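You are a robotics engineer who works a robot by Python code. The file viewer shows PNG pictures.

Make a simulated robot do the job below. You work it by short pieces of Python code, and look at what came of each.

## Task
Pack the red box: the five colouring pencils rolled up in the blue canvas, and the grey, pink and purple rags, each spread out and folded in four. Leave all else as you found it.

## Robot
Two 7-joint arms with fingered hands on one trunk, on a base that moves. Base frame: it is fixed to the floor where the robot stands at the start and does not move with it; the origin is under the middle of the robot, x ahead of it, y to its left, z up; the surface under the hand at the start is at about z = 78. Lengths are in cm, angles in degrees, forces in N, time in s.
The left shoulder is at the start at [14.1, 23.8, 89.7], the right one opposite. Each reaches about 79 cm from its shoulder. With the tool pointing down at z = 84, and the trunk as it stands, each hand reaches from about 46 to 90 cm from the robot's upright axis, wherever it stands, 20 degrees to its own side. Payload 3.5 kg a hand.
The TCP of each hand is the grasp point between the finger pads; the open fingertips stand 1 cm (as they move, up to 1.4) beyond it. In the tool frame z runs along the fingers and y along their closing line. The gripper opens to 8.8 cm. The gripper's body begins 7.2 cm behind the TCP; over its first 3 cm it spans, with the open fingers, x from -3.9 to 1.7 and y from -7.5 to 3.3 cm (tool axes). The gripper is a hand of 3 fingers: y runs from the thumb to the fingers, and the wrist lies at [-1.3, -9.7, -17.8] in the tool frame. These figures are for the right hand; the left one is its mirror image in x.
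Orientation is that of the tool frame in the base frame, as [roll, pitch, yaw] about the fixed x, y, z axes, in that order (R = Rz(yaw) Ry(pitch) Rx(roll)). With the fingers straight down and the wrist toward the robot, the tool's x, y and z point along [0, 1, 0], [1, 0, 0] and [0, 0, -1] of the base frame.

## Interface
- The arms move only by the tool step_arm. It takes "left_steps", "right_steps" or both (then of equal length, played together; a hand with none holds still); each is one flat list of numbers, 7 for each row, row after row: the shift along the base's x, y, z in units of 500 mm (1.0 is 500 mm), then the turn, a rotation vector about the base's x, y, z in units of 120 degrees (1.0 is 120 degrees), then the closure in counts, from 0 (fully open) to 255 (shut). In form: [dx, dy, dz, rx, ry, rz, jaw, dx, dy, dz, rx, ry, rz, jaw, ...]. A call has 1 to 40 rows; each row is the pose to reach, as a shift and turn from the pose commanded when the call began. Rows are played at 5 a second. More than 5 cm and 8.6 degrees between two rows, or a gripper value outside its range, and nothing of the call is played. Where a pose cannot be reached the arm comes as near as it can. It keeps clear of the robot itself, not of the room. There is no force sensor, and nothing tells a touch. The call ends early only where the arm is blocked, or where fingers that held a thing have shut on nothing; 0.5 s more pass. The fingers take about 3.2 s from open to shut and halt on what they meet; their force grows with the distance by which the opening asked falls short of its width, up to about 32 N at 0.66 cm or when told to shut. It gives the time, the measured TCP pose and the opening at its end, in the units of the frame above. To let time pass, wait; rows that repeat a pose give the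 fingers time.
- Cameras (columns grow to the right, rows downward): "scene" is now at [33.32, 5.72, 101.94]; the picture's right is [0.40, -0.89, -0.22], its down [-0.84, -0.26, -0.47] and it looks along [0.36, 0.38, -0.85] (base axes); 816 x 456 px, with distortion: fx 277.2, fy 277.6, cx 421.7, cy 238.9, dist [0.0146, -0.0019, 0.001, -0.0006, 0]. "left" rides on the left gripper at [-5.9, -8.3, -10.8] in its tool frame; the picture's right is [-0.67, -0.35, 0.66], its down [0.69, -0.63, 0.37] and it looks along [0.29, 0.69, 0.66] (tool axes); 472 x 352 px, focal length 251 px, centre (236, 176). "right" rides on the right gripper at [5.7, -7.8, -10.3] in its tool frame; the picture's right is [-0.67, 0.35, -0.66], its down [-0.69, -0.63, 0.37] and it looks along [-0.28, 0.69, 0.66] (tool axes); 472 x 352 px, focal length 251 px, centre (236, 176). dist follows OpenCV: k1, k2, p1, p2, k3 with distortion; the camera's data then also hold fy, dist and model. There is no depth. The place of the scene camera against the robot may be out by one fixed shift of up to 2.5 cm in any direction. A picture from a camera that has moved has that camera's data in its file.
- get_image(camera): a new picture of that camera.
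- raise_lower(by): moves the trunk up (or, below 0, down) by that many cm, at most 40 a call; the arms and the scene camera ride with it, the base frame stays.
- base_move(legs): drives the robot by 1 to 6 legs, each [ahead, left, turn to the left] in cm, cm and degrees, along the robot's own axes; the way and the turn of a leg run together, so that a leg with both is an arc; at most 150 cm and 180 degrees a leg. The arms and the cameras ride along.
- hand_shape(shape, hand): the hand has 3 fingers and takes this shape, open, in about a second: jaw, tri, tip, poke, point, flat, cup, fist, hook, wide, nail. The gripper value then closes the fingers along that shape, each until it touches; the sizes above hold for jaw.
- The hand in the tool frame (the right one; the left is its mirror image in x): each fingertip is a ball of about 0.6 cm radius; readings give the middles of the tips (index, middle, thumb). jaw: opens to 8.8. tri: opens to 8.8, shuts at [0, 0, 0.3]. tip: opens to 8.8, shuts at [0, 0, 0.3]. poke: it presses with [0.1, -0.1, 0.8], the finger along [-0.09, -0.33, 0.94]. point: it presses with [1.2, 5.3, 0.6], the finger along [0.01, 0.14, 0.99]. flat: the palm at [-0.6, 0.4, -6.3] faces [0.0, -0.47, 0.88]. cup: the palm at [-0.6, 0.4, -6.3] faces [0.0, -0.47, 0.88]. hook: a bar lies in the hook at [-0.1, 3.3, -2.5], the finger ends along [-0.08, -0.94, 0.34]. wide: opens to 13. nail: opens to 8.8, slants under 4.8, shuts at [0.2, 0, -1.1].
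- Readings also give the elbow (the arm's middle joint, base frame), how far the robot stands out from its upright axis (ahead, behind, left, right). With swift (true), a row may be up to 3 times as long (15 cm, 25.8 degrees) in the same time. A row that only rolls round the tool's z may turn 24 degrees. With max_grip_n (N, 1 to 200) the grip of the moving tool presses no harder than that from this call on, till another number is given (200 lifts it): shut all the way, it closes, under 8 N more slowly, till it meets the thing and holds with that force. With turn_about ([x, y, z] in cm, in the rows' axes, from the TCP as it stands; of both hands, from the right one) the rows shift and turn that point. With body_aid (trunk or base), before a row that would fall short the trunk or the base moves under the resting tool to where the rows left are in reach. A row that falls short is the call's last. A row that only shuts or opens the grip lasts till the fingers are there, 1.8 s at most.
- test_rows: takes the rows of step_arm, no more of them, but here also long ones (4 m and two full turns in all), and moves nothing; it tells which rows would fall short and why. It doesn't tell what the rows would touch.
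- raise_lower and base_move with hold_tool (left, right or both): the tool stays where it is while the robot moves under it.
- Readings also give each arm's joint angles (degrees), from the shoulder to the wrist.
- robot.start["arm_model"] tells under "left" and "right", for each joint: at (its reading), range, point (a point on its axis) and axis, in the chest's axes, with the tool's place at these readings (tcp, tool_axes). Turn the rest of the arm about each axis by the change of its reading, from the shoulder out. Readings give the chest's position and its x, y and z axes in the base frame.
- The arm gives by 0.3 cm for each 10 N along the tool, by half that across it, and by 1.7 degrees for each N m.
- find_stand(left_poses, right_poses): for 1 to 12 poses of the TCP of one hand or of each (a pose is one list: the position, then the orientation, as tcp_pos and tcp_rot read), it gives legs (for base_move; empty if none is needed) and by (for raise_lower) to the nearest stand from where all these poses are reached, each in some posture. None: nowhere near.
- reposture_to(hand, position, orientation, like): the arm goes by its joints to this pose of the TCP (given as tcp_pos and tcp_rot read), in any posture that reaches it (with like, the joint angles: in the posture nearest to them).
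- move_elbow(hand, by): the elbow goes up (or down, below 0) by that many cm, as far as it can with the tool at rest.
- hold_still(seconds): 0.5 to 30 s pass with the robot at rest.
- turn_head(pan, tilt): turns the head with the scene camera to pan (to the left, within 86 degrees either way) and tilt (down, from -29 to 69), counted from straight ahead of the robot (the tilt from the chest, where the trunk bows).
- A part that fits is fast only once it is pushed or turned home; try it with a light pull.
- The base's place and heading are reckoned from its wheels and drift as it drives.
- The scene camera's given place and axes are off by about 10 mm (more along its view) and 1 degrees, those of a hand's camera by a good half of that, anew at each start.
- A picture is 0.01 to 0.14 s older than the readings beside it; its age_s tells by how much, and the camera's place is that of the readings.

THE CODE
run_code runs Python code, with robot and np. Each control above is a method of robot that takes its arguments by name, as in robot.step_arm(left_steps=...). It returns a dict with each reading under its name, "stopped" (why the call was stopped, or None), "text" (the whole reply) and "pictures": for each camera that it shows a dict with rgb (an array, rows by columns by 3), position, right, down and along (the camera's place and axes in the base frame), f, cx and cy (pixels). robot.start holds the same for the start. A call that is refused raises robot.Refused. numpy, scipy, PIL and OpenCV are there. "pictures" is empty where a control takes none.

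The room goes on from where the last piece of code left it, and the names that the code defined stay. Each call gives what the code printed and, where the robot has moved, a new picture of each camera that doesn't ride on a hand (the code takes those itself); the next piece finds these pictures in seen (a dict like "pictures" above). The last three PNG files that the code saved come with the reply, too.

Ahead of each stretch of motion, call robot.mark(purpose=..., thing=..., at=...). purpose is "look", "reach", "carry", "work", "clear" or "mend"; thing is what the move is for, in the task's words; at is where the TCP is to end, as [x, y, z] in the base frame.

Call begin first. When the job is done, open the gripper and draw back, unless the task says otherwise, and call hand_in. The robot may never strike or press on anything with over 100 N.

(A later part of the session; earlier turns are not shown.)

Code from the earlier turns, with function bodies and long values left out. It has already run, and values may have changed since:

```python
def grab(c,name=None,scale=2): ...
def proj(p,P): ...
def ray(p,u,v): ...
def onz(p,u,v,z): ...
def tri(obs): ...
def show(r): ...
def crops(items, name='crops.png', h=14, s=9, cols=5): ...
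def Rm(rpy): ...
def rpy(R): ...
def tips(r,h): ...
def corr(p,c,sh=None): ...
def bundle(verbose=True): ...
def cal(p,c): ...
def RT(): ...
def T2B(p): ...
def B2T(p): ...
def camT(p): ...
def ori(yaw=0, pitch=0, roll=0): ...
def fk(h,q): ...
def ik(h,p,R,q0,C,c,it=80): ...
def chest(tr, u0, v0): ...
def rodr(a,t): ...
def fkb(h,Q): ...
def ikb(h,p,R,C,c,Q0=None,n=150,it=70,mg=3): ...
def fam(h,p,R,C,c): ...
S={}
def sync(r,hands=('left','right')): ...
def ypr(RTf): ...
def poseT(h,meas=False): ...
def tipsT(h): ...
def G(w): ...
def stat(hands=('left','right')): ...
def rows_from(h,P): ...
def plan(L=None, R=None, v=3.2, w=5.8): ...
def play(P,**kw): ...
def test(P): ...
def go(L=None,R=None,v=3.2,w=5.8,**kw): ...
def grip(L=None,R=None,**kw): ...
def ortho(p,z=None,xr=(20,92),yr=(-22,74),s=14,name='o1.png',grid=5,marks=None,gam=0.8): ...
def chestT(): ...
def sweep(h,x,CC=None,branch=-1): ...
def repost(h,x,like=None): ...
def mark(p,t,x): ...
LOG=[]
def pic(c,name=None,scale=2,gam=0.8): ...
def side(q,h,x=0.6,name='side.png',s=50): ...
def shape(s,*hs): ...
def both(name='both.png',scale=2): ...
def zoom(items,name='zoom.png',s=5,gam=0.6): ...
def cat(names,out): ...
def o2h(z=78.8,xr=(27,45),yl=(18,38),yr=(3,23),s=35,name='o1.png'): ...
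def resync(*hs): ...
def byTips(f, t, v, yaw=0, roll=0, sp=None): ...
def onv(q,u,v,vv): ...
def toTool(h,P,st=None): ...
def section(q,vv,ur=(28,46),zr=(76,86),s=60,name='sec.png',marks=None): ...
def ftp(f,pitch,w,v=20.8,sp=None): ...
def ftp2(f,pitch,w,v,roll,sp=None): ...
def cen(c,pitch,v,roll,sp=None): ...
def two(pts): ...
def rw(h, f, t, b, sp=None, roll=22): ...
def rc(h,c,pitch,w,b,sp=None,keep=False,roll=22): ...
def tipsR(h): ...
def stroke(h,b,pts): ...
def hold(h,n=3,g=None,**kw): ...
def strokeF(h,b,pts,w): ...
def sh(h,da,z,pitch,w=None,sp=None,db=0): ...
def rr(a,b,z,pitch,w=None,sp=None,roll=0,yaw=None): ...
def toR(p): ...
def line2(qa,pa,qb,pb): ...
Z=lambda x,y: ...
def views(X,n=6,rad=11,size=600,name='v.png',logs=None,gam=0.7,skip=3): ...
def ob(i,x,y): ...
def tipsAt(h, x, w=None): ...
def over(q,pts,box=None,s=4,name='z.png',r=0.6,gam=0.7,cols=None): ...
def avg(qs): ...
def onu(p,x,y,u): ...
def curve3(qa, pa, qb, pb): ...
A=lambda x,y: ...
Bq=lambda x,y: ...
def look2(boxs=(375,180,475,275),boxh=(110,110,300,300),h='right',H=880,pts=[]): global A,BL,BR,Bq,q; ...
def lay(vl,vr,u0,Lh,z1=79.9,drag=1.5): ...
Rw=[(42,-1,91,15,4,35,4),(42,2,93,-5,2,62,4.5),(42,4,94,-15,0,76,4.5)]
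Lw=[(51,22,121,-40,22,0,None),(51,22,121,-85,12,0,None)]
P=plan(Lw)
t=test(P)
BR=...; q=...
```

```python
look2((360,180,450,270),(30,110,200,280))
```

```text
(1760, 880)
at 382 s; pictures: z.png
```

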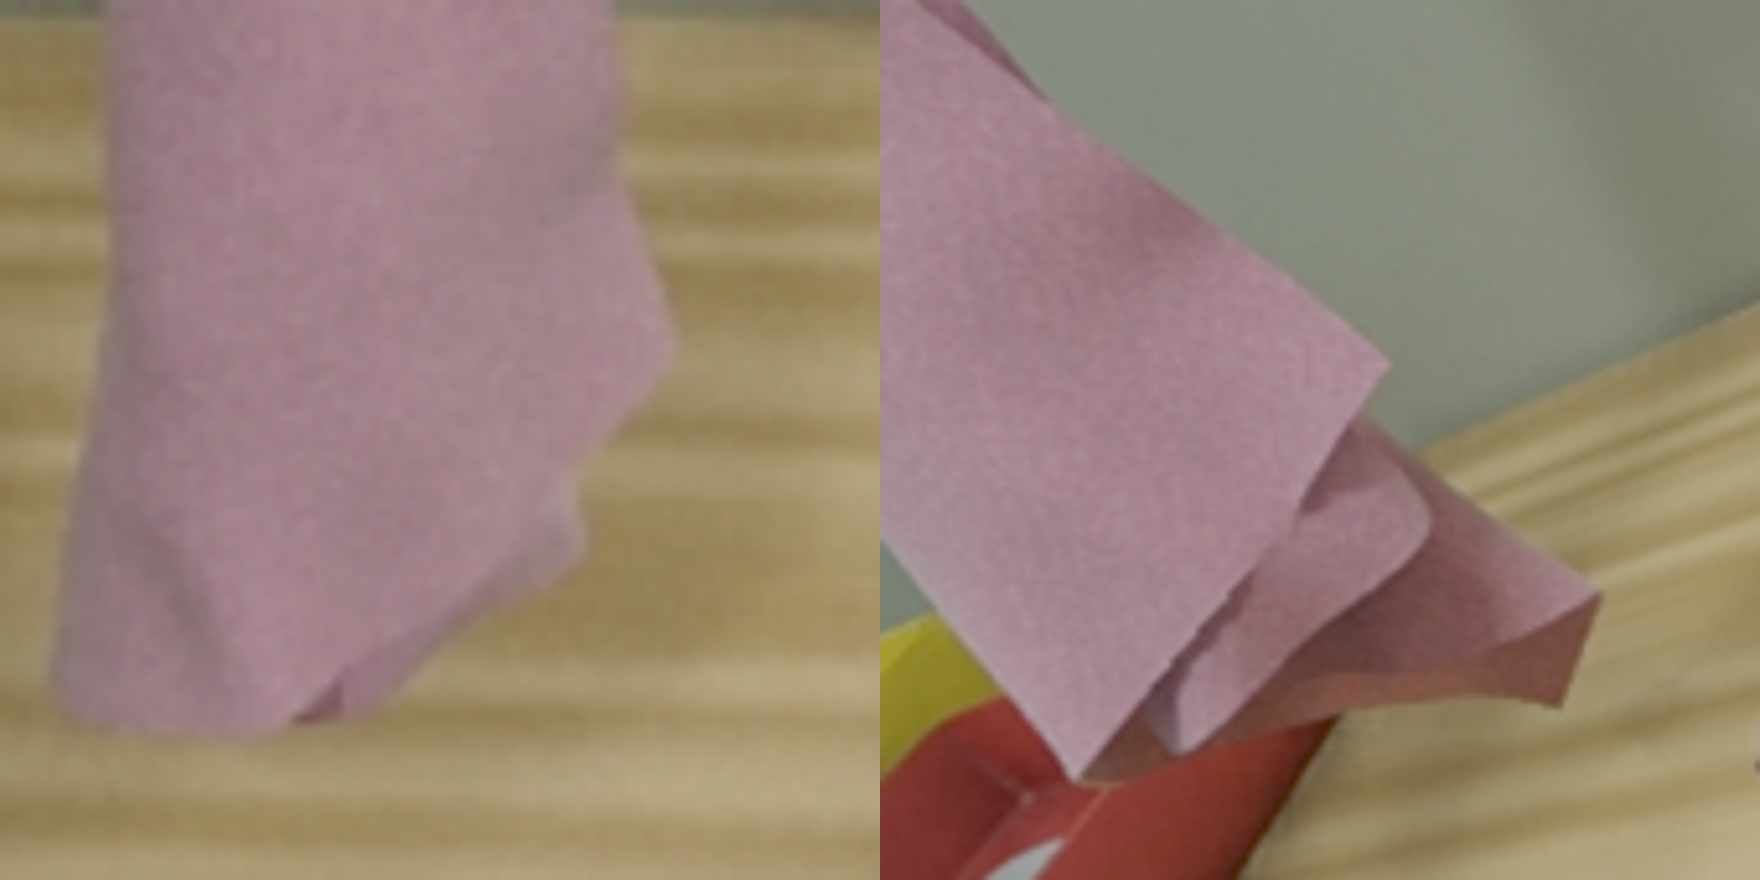

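```python
print('tip',tri([(q,*A(678,355)),(BR,*Bq(1391,364))]))
print('side',curve3(q,[A(650,260),A(622,170),A(625,80),A(612,10)],BR,[Bq(1391,364),Bq(1230,238),Bq(1050,103),Bq(915,5),Bq(860,-40)]))
print('bottom',curve3(q,[A(630,410),A(575,470),A(500,565),A(400,640),A(290,722)],BR,[Bq(1391,364),Bq(1355,415),Bq(1295,515),Bq(1225,605),Bq(1140,700),Bq(1075,782)]))
print('inner',curve3(q,[A(577,490),A(587,550),A(520,597),A(440,650),A(380,705)],BR,[Bq(1360,425),Bq(1410,480),Bq(1432,520),Bq(1400,570),Bq(1300,645),Bq(1185,755)]))
```

```text
tip (array([50.76, 17.54, 95.92]), [0.025866124230651346, 0.025866124230636257])
side [[array([50.8, 18.1, 98.1])], [array([ 50.8,  18.6, 100. ])], [array([ 50.2,  18.6, 102.3])], [array([ 50. ,  18.8, 103.7])]]
bottom [[array([49.7, 18.4, 95.5])], [array([48.8, 19.4, 95. ])], [array([47. , 20.7, 94.4])], [array([45.8, 22.4, 93.8])], [array([44.5, 24.3, 93.2])]]
inner [[array([50.5, 19.4, 92.8])], [array([49.3, 19.2, 92.4])], [array([48.3, 20.4, 92.2])], [array([47. , 21.8, 92.2])], [array([45.8, 22.9, 92.1])]]
at 382 s; pictures: none, as the robot has not moved
```

```python
Rw=[(48.5,8,96,10,0,80,3.6),(51.7,14.6,97.1,28,0,80,3.6,2.2),(50.3,17.9,97.1,28,0,80,3.6,1.2)]
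P=plan(R=Rw);t=test(P);print(len(P['right']),t)
if t.startswith('every'):
    mark('reach','pink rag',Rw[-1]);play(P);stat(['right']);print(np.round(tipsT('right'),1));look2((380,165,470,255),(130,120,300,290))
```

```text
11 every row is in reach
right fingertips at the last pose, as now bent (base frame): [[47.3, 30.1, 97.6], [47.5, 29.9, 96.2], [43.0, 26.4, 97.0]]
right meas [50.29 17.96 97.13 27.9  -0.   79.8 ] cmd [50.3 17.9 97.1 28.  -0.  80. ] w 3.71 q [ 56.  38. -34.  79. 139. -56.  29.] elb [ 25. -17.  96.]
t 384.2 trunk [-19.4, 26.0] stopped None
[[52.2 19.5 97.6]
 [52.4 19.2 96.1]
 [48.  17.  97.1]]
(1760, 880)
at 384 s; pictures: scene, z.png
```

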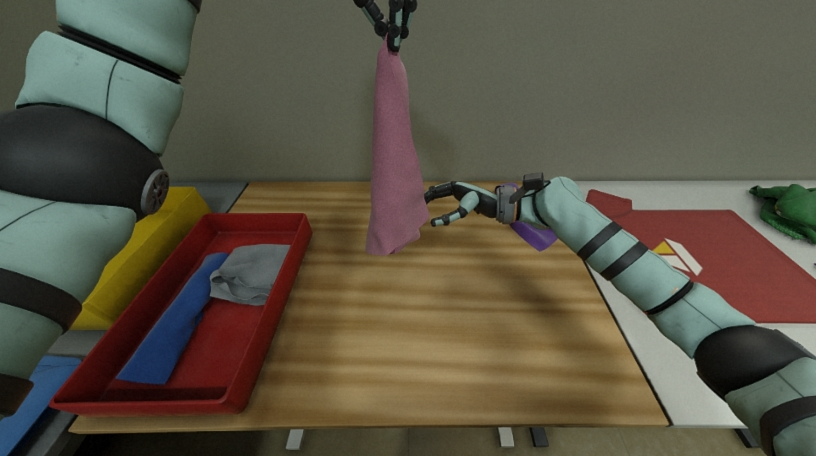

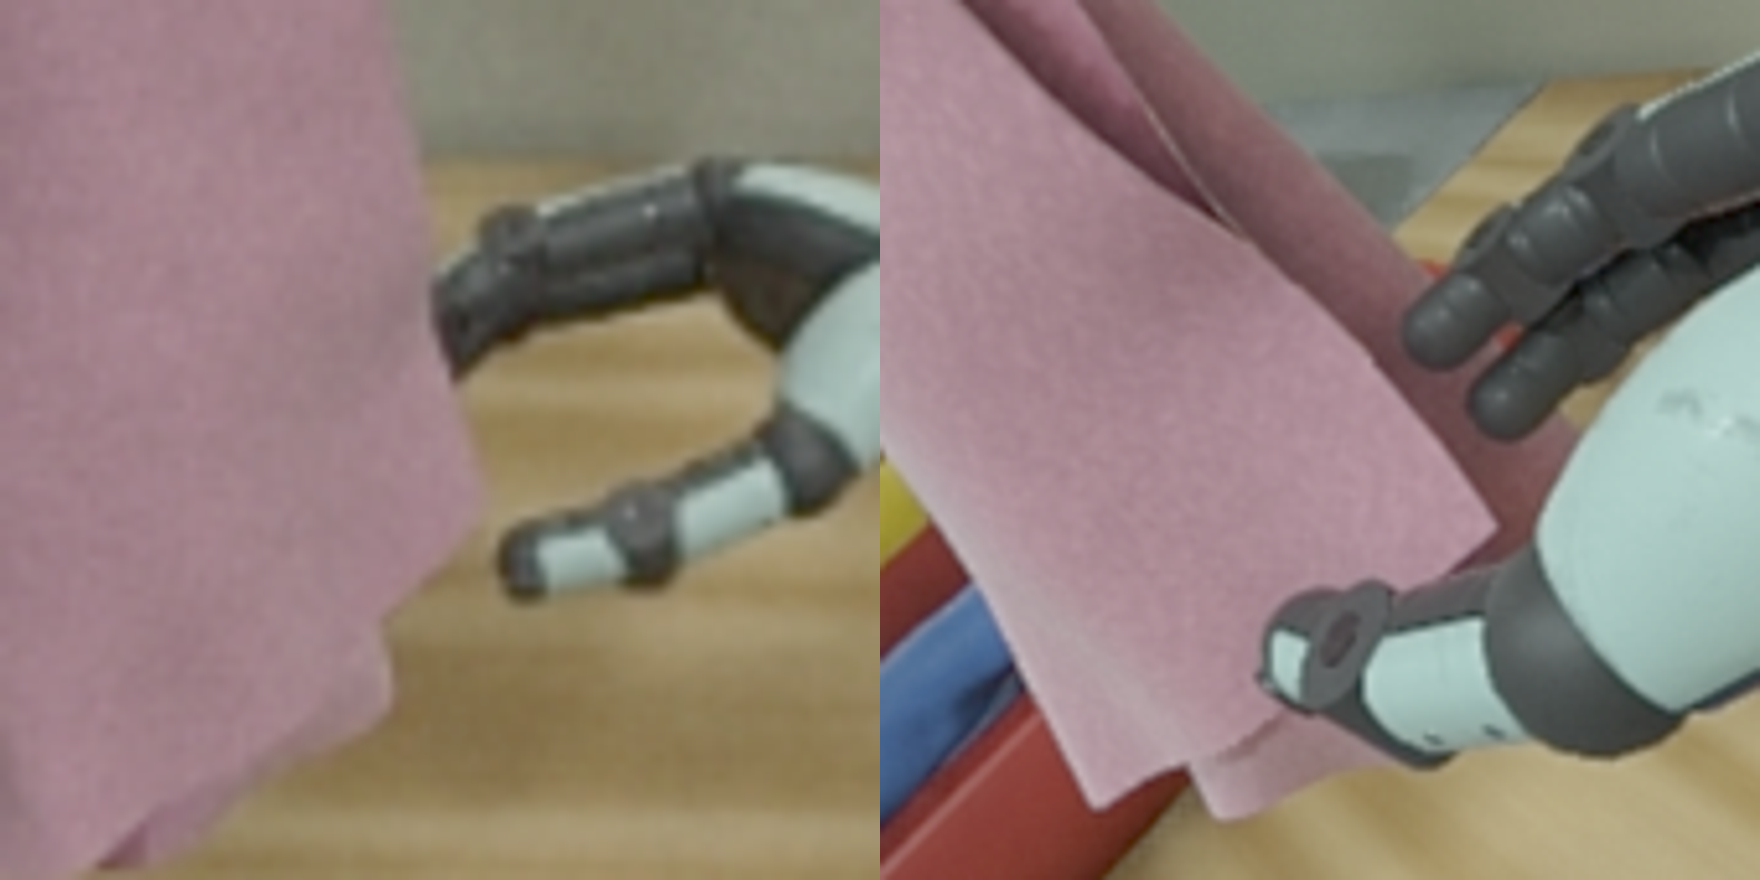

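```python
print(BR['position']);print('tip',tri([(q,*A(484,520)),(BR,*Bq(1498,526))]))
for p in [(1085,5),(1160,130),(1245,238)]: print(p,[np.round(onv(BR,*Bq(*p),v),1) for v in (19,20,21,22)])
# earlier view from the side
prev=[l for l in LOG if l['cam']=='right'][-2];sp=880/170
E=lambda x,y:(30+(x-880)/sp,110+y/sp)
print('inner boundary seen before',line2(prev,[E(940,0),E(1000,50),E(1045,100)],BR,[Bq(1085,5),Bq(1245,238)]).round(1))
print('outer edge',curve3(q,[A(455,380),A(432,290),A(415,150)],BR,[Bq(1498,526),Bq(1375,365),Bq(1250,240),Bq(1080,125),Bq(960,0)]))
over(BR,[(50.3,18.2,97.1),(50.5,19.4,92.8),(49.3,19.2,92.4)],(100,80,320,310),4,'z.png',r=0.3)
```

```text
[ 46.78   4.07 105.26]
tip (array([50.7 , 17.6 , 95.69]), [0.1182370748150882, 0.11823707481508243])
(1085, 5) [array([ 51.1,  19. , 103.8]), array([ 51.4,  20. , 103.7]), array([ 51.6,  21. , 103.6]), array([ 51.9,  22. , 103.5])]
(1160, 130) [array([ 50.9,  19. , 102.2]), array([ 51.1,  20. , 102. ]), array([ 51.4,  21. , 101.8]), array([ 51.7,  22. , 101.6])]
(1245, 238) [array([ 50.9,  19. , 100.5]), array([ 51.1,  20. , 100.2]), array([51.4, 21. , 99.8]), array([51.7, 22. , 99.5])]
inner boundary seen before [[ 51.8  20.9 106.1]
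 [ 51.6  20.4 104.8]
 [ 51.5  20.4 103.7]]
outer edge [[array([50.9, 18.1, 98.6])], [array([ 50.8,  18.5, 100.6])], [array([ 50. ,  18.9, 103.9])]]
at 384 s; pictures: z.png
```

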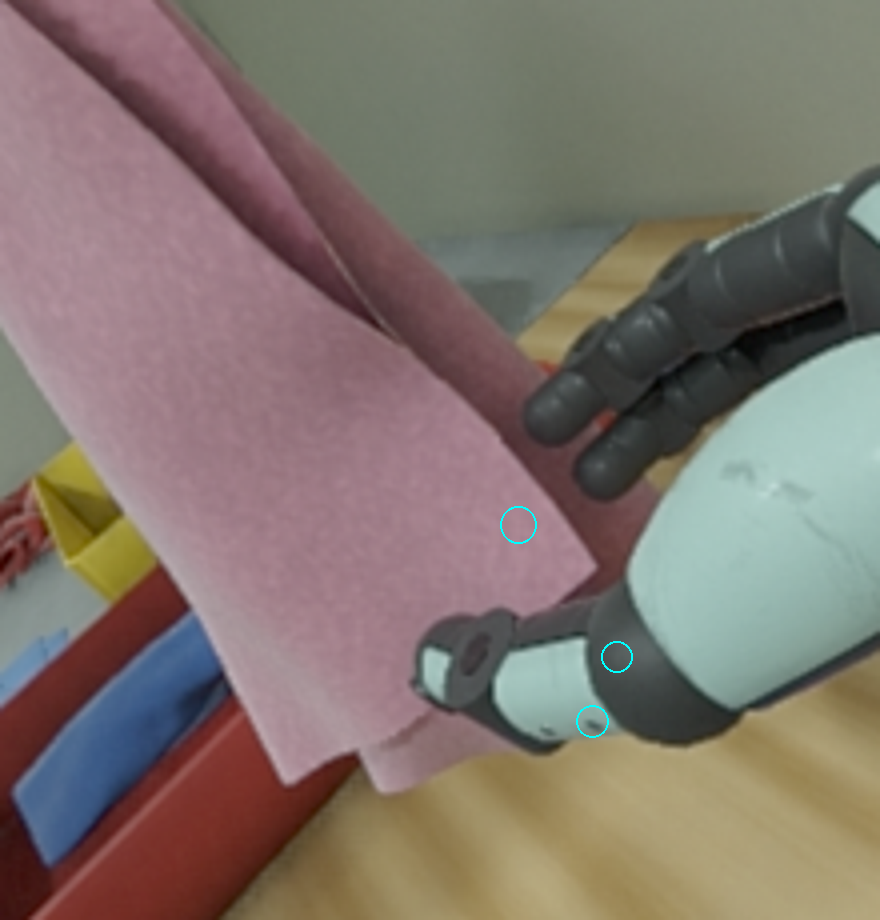

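```python
stat()
print(tipsT('right'), tipsT('left'))
q=pic('scene','s.png')
BL,BR=both('b.png')
import inspect
```

```text
left meas [ 50.98  22.11 120.94 -84.96  11.9   -0.2 ] cmd [ 51.  22. 121. -85.  12.   0.] w 0.0 q [ 100.   27.  -13.   59.  130. -126.   13.] elb [ 33.  45. 116.]
right meas [50.29 17.96 97.13 27.9  -0.   79.8 ] cmd [50.3 17.9 97.1 28.  -0.  80. ] w 3.71 q [ 56.  38. -34.  79. 139. -56.  29.] elb [ 25. -17.  96.]
t 384.2 trunk [-19.4, 26.0] stopped None
[[52.18 19.48 97.55]
 [52.36 19.21 96.14]
 [48.02 17.01 97.14]] [[ 50.42  21.98 120.66]
 [ 51.95  22.14 120.64]
 [ 51.14  22.19 120.75]]
at 384 s; pictures: s.png, b.png
```

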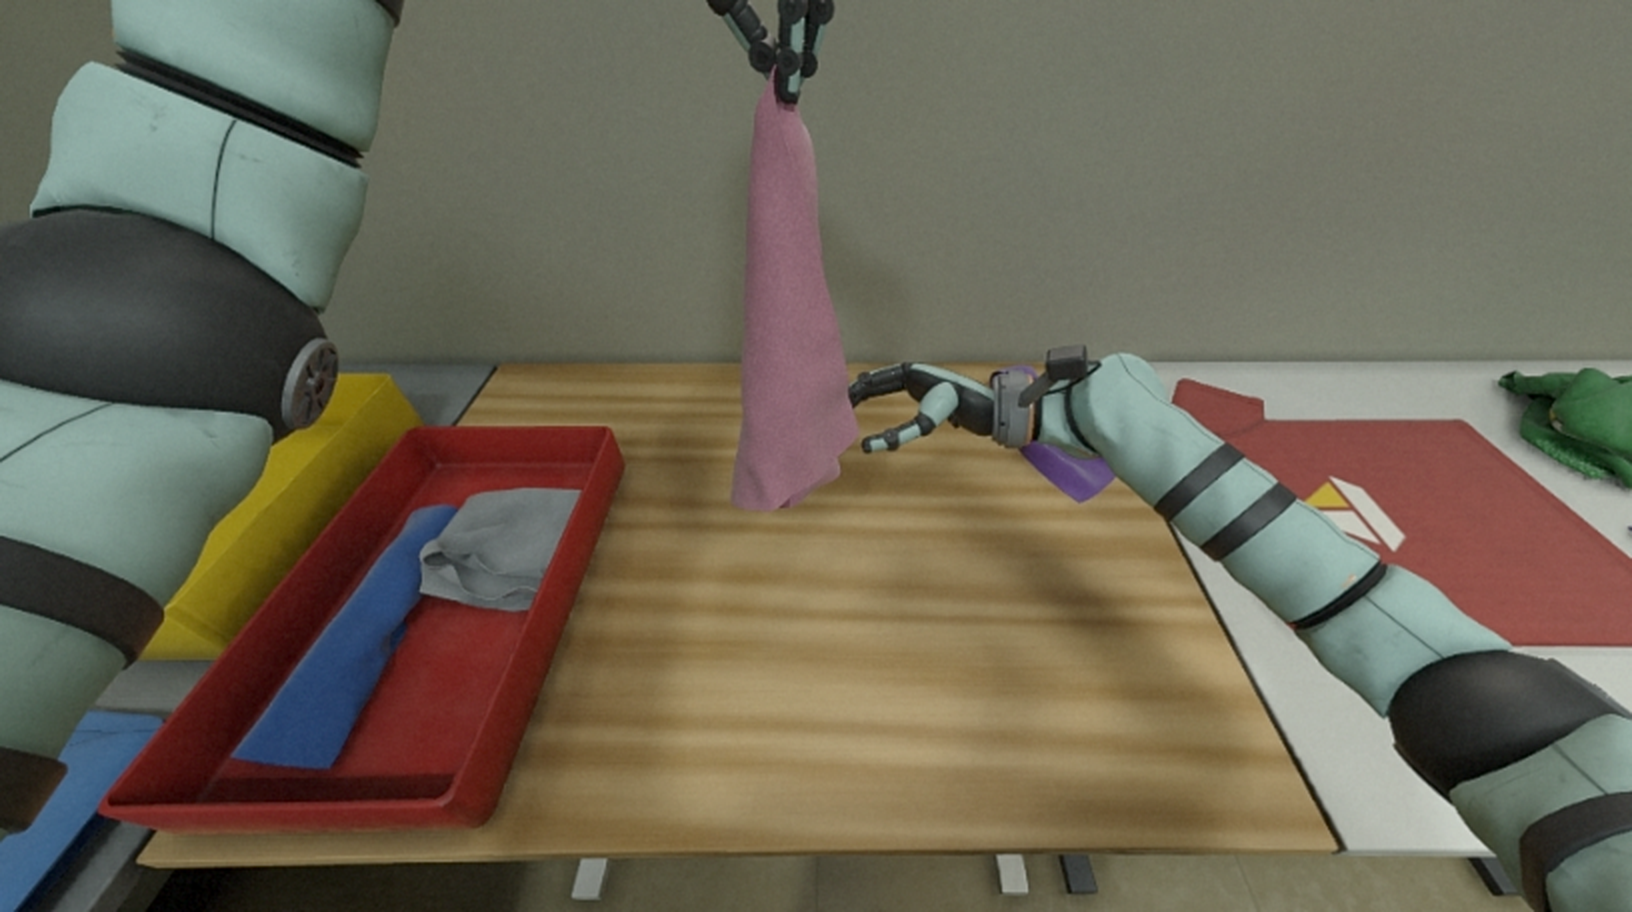

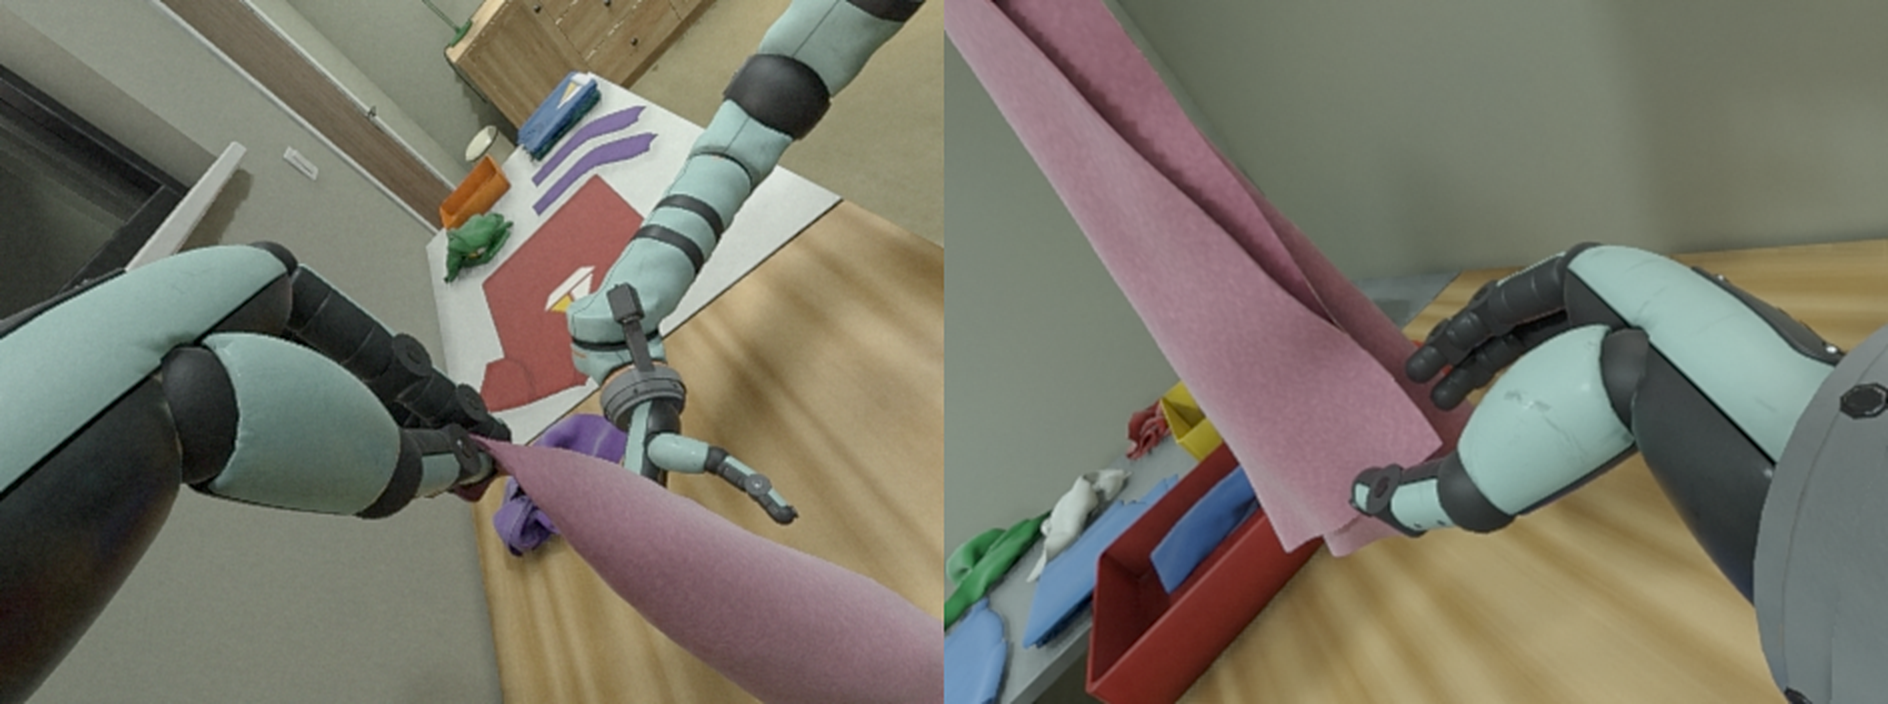

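```python
x=list(poseT('right'))+[0]
look2(boxs=(385,170,465,270),boxh=(170,130,300,290),pts=list(tipsAt('right',x)))
print(tipsAt('right',x))
```

```text
(1419, 880)
[[50.65 18.52 97.54]
 [50.78 18.28 96.12]
 [49.61 17.81 97.06]]
at 384 s; pictures: z.png
```

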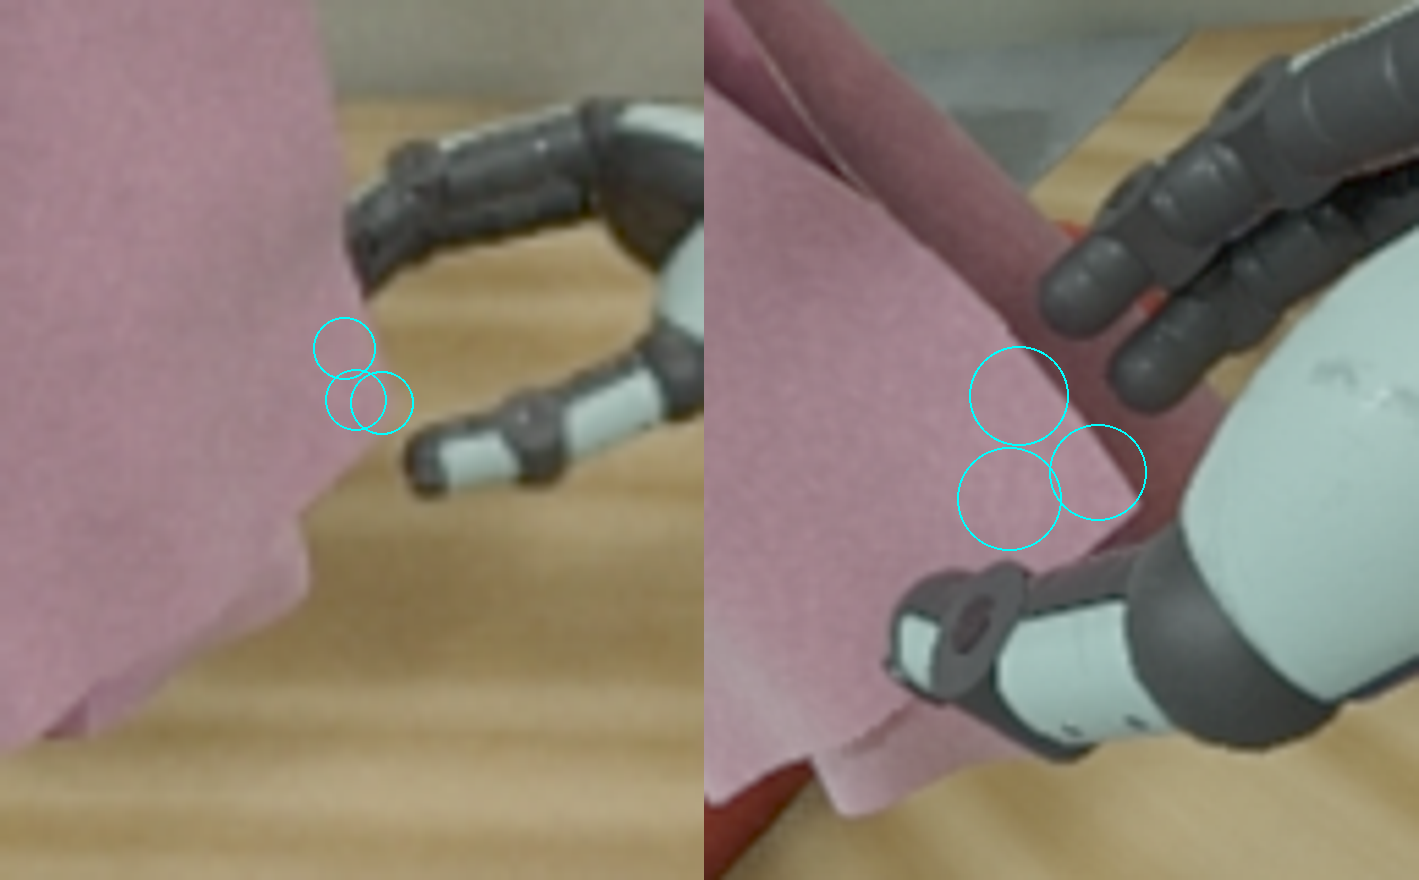

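```python
mark('reach','pink rag',(50.0,18.4,97.1))
go(R=[(50.2,18.0,97.1,28,0,80,2.6),(49.95,18.45,97.1,28,0,80,1.7)])
x=list(poseT('right'))+[0]
look2(boxs=(385,170,465,270),boxh=(170,130,300,290),pts=list(tipsAt('right',x)))
stat(['right'])
```

```text
(1419, 880)
right meas [49.94 18.49 97.15 27.9  -0.   79.8 ] cmd [49.95 18.45 97.1  28.   -0.   80.  ] w 1.79 q [ 56.  38. -35.  80. 138. -55.  30.] elb [ 25. -17.  96.]
t 386.1 trunk [-19.4, 26.0] stopped None
at 386 s; pictures: scene, z.png
```

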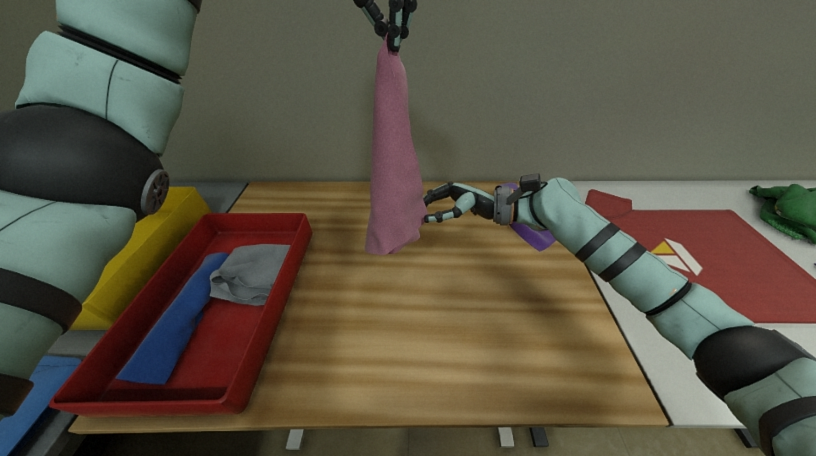

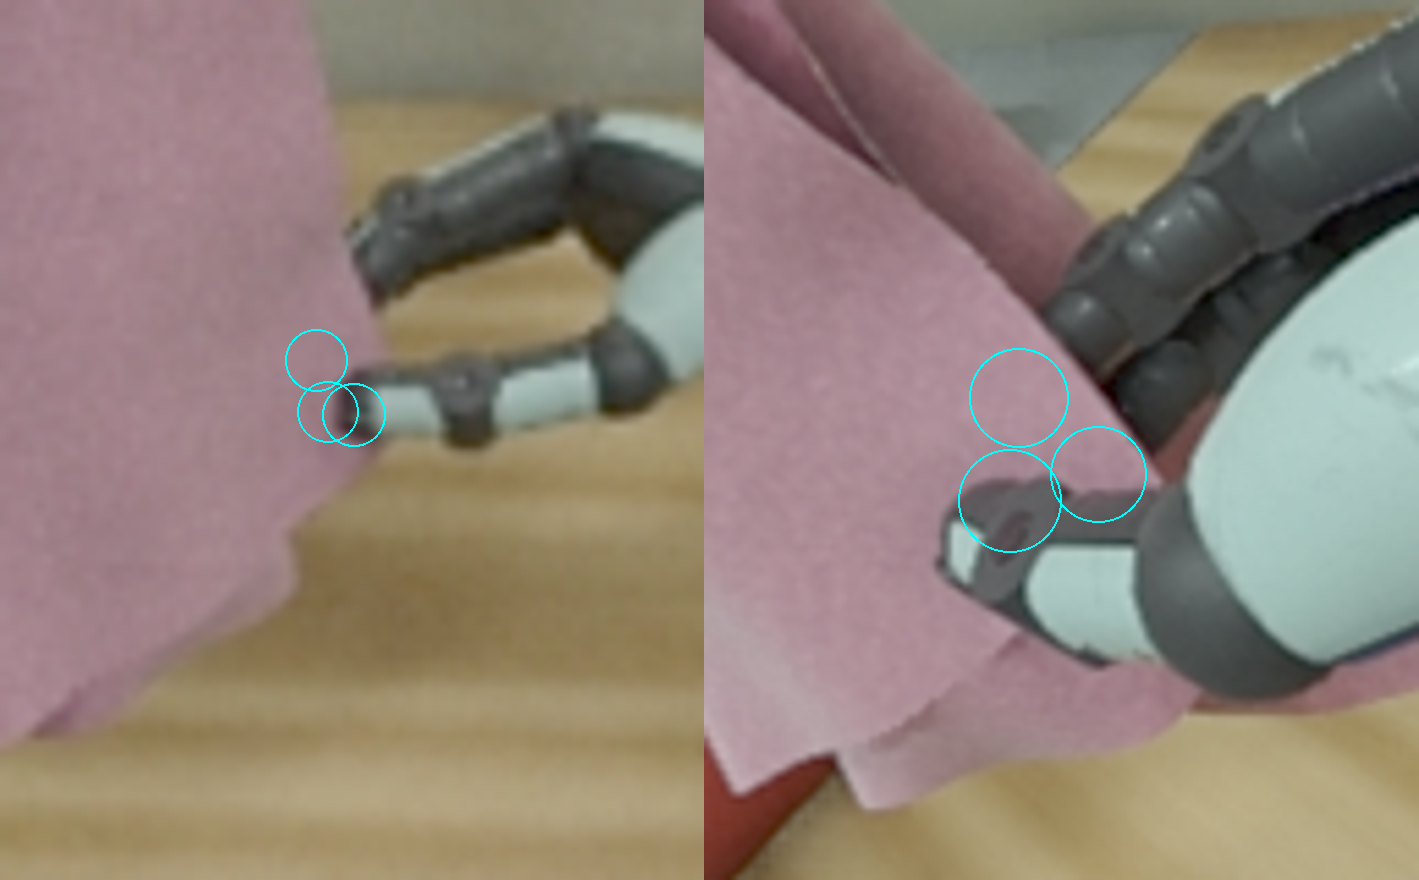

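```python
grip(R=0,max_grip_n=20)
def swing(D=23.2,cen=(56,21,110)):
    L0=poseT('left');R0=poseT('right');c0=(L0[:3]+R0[:3])/2;d0=L0[:3]-R0[:3];n0=np.linalg.norm(d0);e0=d0/n0;e1=np.array([0,1.,0])
    L1=np.array([-4,30,-20.]);R1=np.array([4,30,22.]);Lw=[];Rw=[]
    om=np.arccos(e0@e1)
    for s in (.2,.4,.6,.8,1):
        e=(np.sin((1-s)*om)*e0+np.sin(s*om)*e1)/np.sin(om);dd=n0+(D-0.6-n0)*min(1,s*2.5)+(0.6 if s==1 else 0);c=c0+(np.array(cen)-c0)*s
        Lw.append(tuple(np.r_[c+e*dd/2,L0[3:]+(L1-L0[3:])*s])+(None,));Rw.append(tuple(np.r_[c-e*dd/2,R0[3:]+(R1-R0[3:])*s])+(None,))
    return Lw,Rw
Lw,Rw=swing()
P=plan(Lw,Rw);print(len(P['left']),test(P))
look2(boxs=(385,170,465,270),boxh=(170,130,300,290));stat()
```

```text
14 every row is in reach
left fingertips at the last pose, as now bent (base frame): [[48.0, 43.0, 109.9], [48.1, 44.5, 109.5], [47.9, 43.8, 109.7]]
right fingertips at the last pose, as now bent (base frame): [[52.9, 21.7, 110.1], [53.5, 20.3, 109.5], [52.5, 20.9, 109.4]]
(1419, 880)
left meas [ 50.99  22.1  120.94 -84.96  11.9   -0.2 ] cmd [ 51.  22. 121. -85.  12.   0.] w 0.0 q [ 100.   27.  -13.   59.  130. -126.   13.] elb [ 33.  45. 116.]
right meas [49.95 18.48 97.16 27.9  -0.   79.9 ] cmd [49.95 18.45 97.1  28.   -0.   80.  ] w 0.0 q [ 56.  38. -35.  80. 138. -55.  30.] elb [ 25. -17.  96.]
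t 388.1 trunk [-19.4, 26.0] stopped None
at 388 s; pictures: scene, z.png
```

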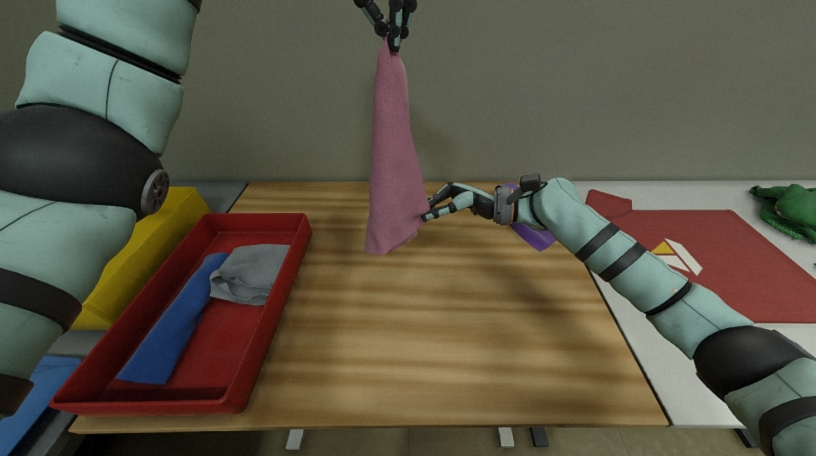

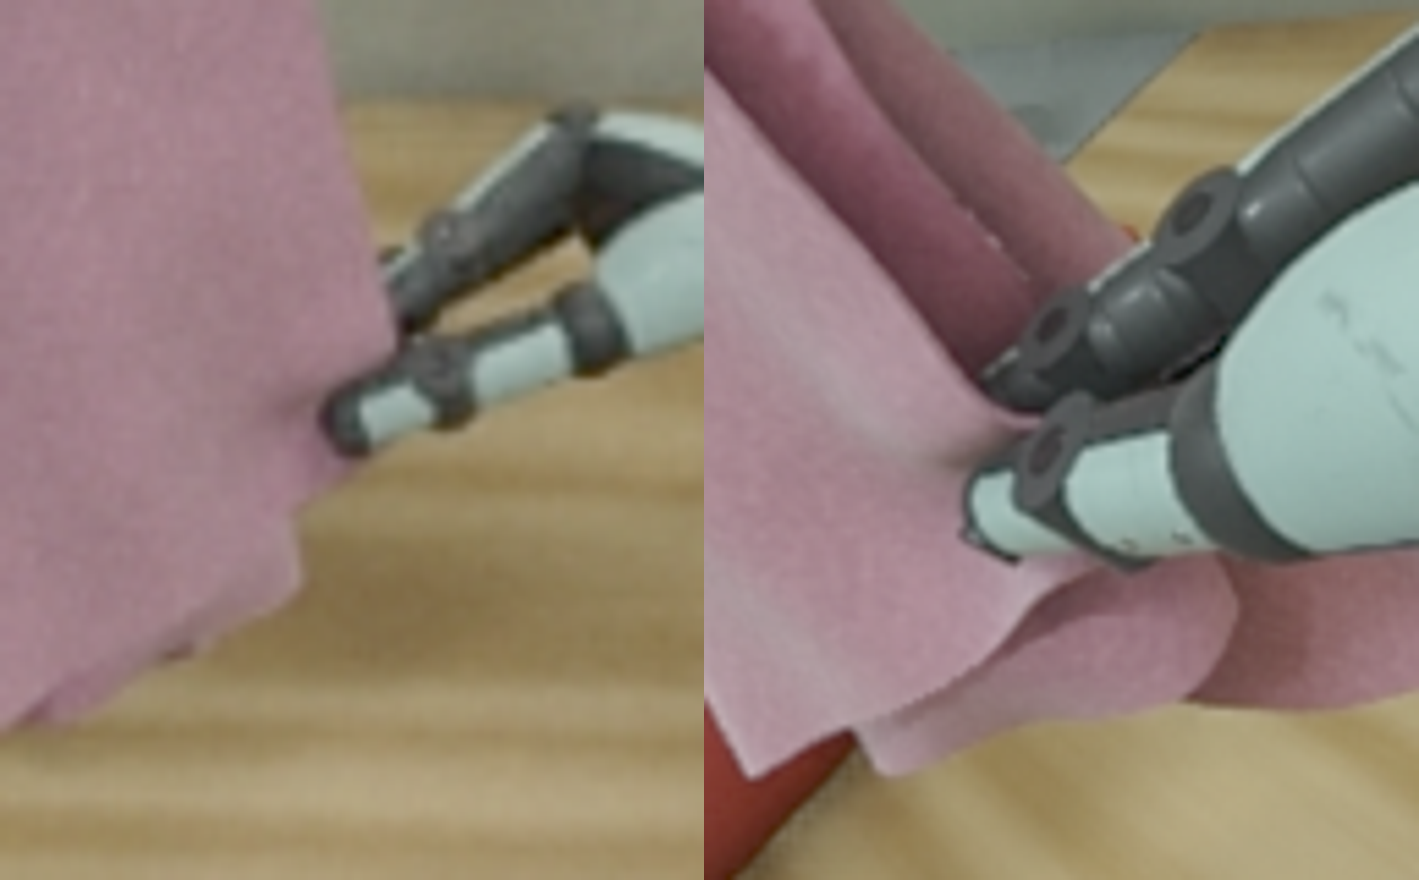

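```python
mark('work','pink rag',(56,9.4,110))
play(P);stat()
q=pic('scene','s.png');BL,BR=both('b.png')
```

```text
left meas [ 55.99  32.65 110.04  -4.32  29.79 -19.69] cmd [ 56.   32.6 110.   -4.   30.  -20. ] w 0.0 q [ 60.  32.  -7. 110.  61. -95.  65.] elb [27. 54. 97.]
right meas [ 56.03   9.43 110.06   3.69  29.96  22.19] cmd [ 56.    9.4 110.    4.   30.   22. ] w 0.0 q [ 78.  61. -45. 111.  59. -66.  91.] elb [ 26. -23. 111.]
t 392.4 trunk [-19.4, 26.0] stopped None
at 393 s; pictures: scene, s.png, b.png
```

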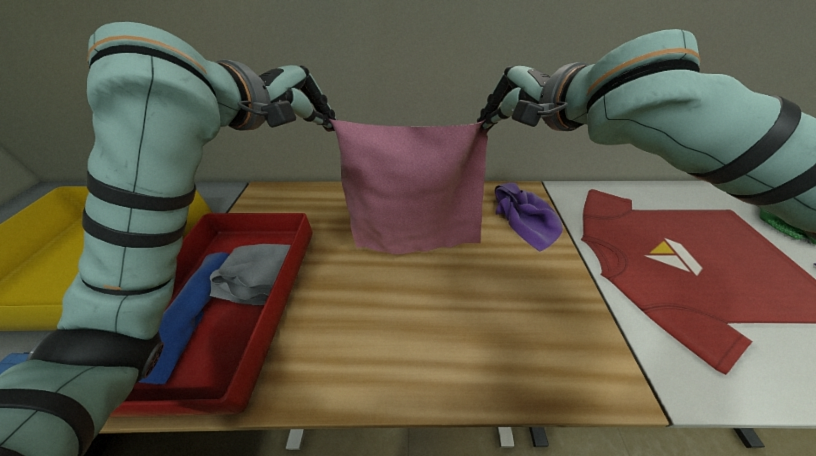

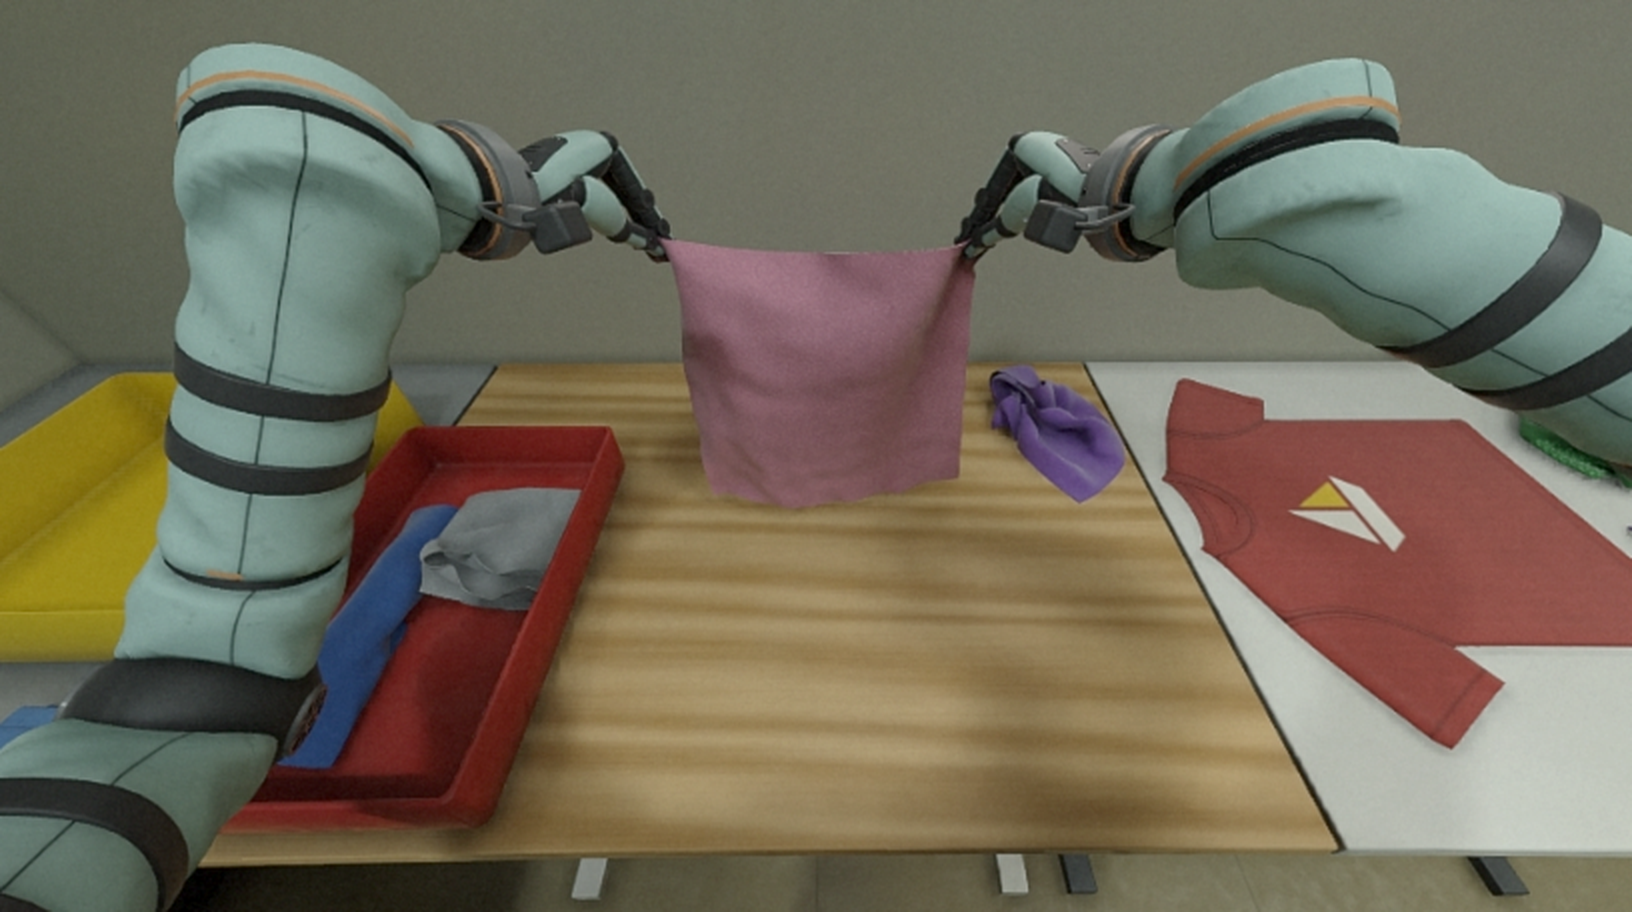

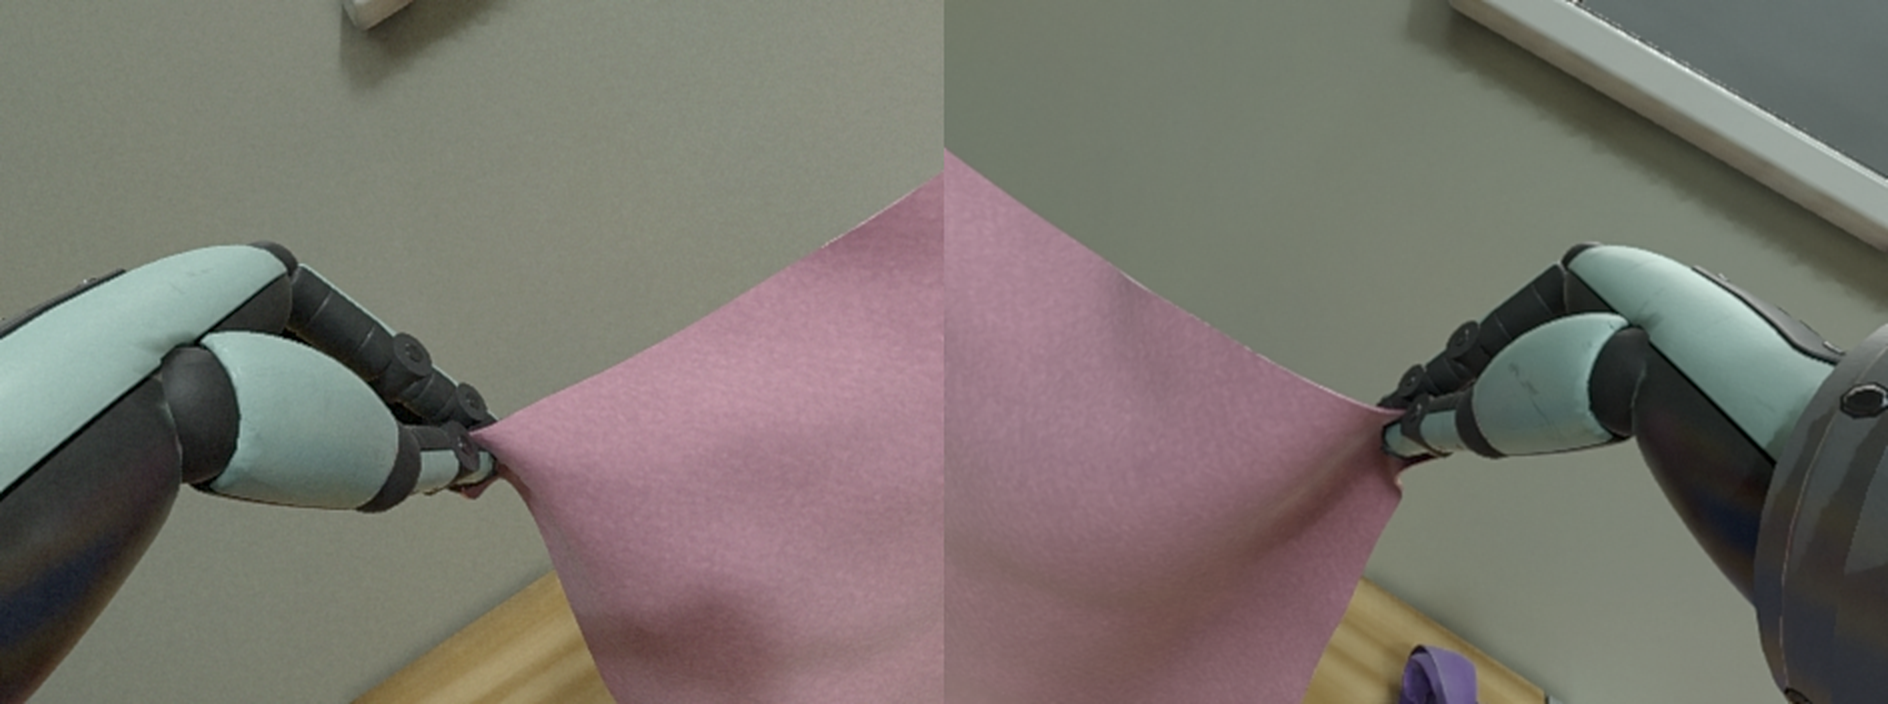

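```python
for p in [(357,246),(395,253.5),(479.5,239),(410,126.5)]:
    print(p,[np.round(onu(q,p[0],p[1],u),1) for u in (53,56,58)])
```

```text
(357, 246) [array([53. , 32.2, 85.9]), array([56. , 33.2, 82.6]), array([58. , 33.9, 80.4])]
(395, 253.5) [array([53. , 24.6, 83.4]), array([56., 25., 80.]), array([58. , 25.2, 77.6])]
(479.5, 239) [array([53. ,  7.2, 87.8]), array([56. ,  6.3, 84.6]), array([58. ,  5.6, 82.5])]
(410, 126.5) [array([ 53. ,  20.6, 110.8]), array([ 56. ,  20.7, 109.5]), array([ 58. ,  20.8, 108.6])]
at 393 s; pictures: none, as the robot has not moved
```

```python
Lw,Rw=lay(32.8,9.2,65,26.3,z1=79.7)
P=plan(Lw,Rw);t=test(P);print(t[:200]);print(Lw)
if t.startswith('every'):
    mark('work','pink rag',Rw[-1]);play(P);stat()
    q=pic('scene');BL,BR=both('b.png');ortho(q,z=78.3,xr=(25,72),yr=(-2,46),s=20,name='o1.png')
```

```text
every row is in reach
left fingertips at the last pose, as now bent (base frame): [[30.6, 39.5, 79.6], [30.8, 41.0, 79.1], [30.5, 40.2, 79.4]]
right fingertips at the last pose, as now bent (base fram
[(65, 32.8, 105.3, -4, 30, -20, None, 2.6), (61, 32.8, 101.8, -4, 30, -20, None, 2.4), (50.35, 32.8, 91.15, -4, 32, -20, None, 2.6), (40.900000000000006, 32.8, 82.5, -4, 34, -20, None, 2.4), (38.2, 32.8, 79.7, -4, 35, -20, None, 1.6)]
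left meas [ 38.2   32.86  79.71  -3.97  34.81 -19.99] cmd [ 38.2  32.8  79.7  -4.   35.  -20. ] w 0.0 q [ -4.  22. -19. 127.  12. -37.  40.] elb [-4. 54. 83.]
right meas [38.22  9.2  79.79  3.87 35.21 19.97] cmd [38.2  9.2 79.7  4.  35.  20. ] w 0.0 q [ 20.  49. -52. 128. -18. -57. 107.] elb [  9. -25.  90.]
t 398.2 trunk [-19.4, 26.0] stopped None
at 398 s; pictures: scene, b.png, o1.png
```

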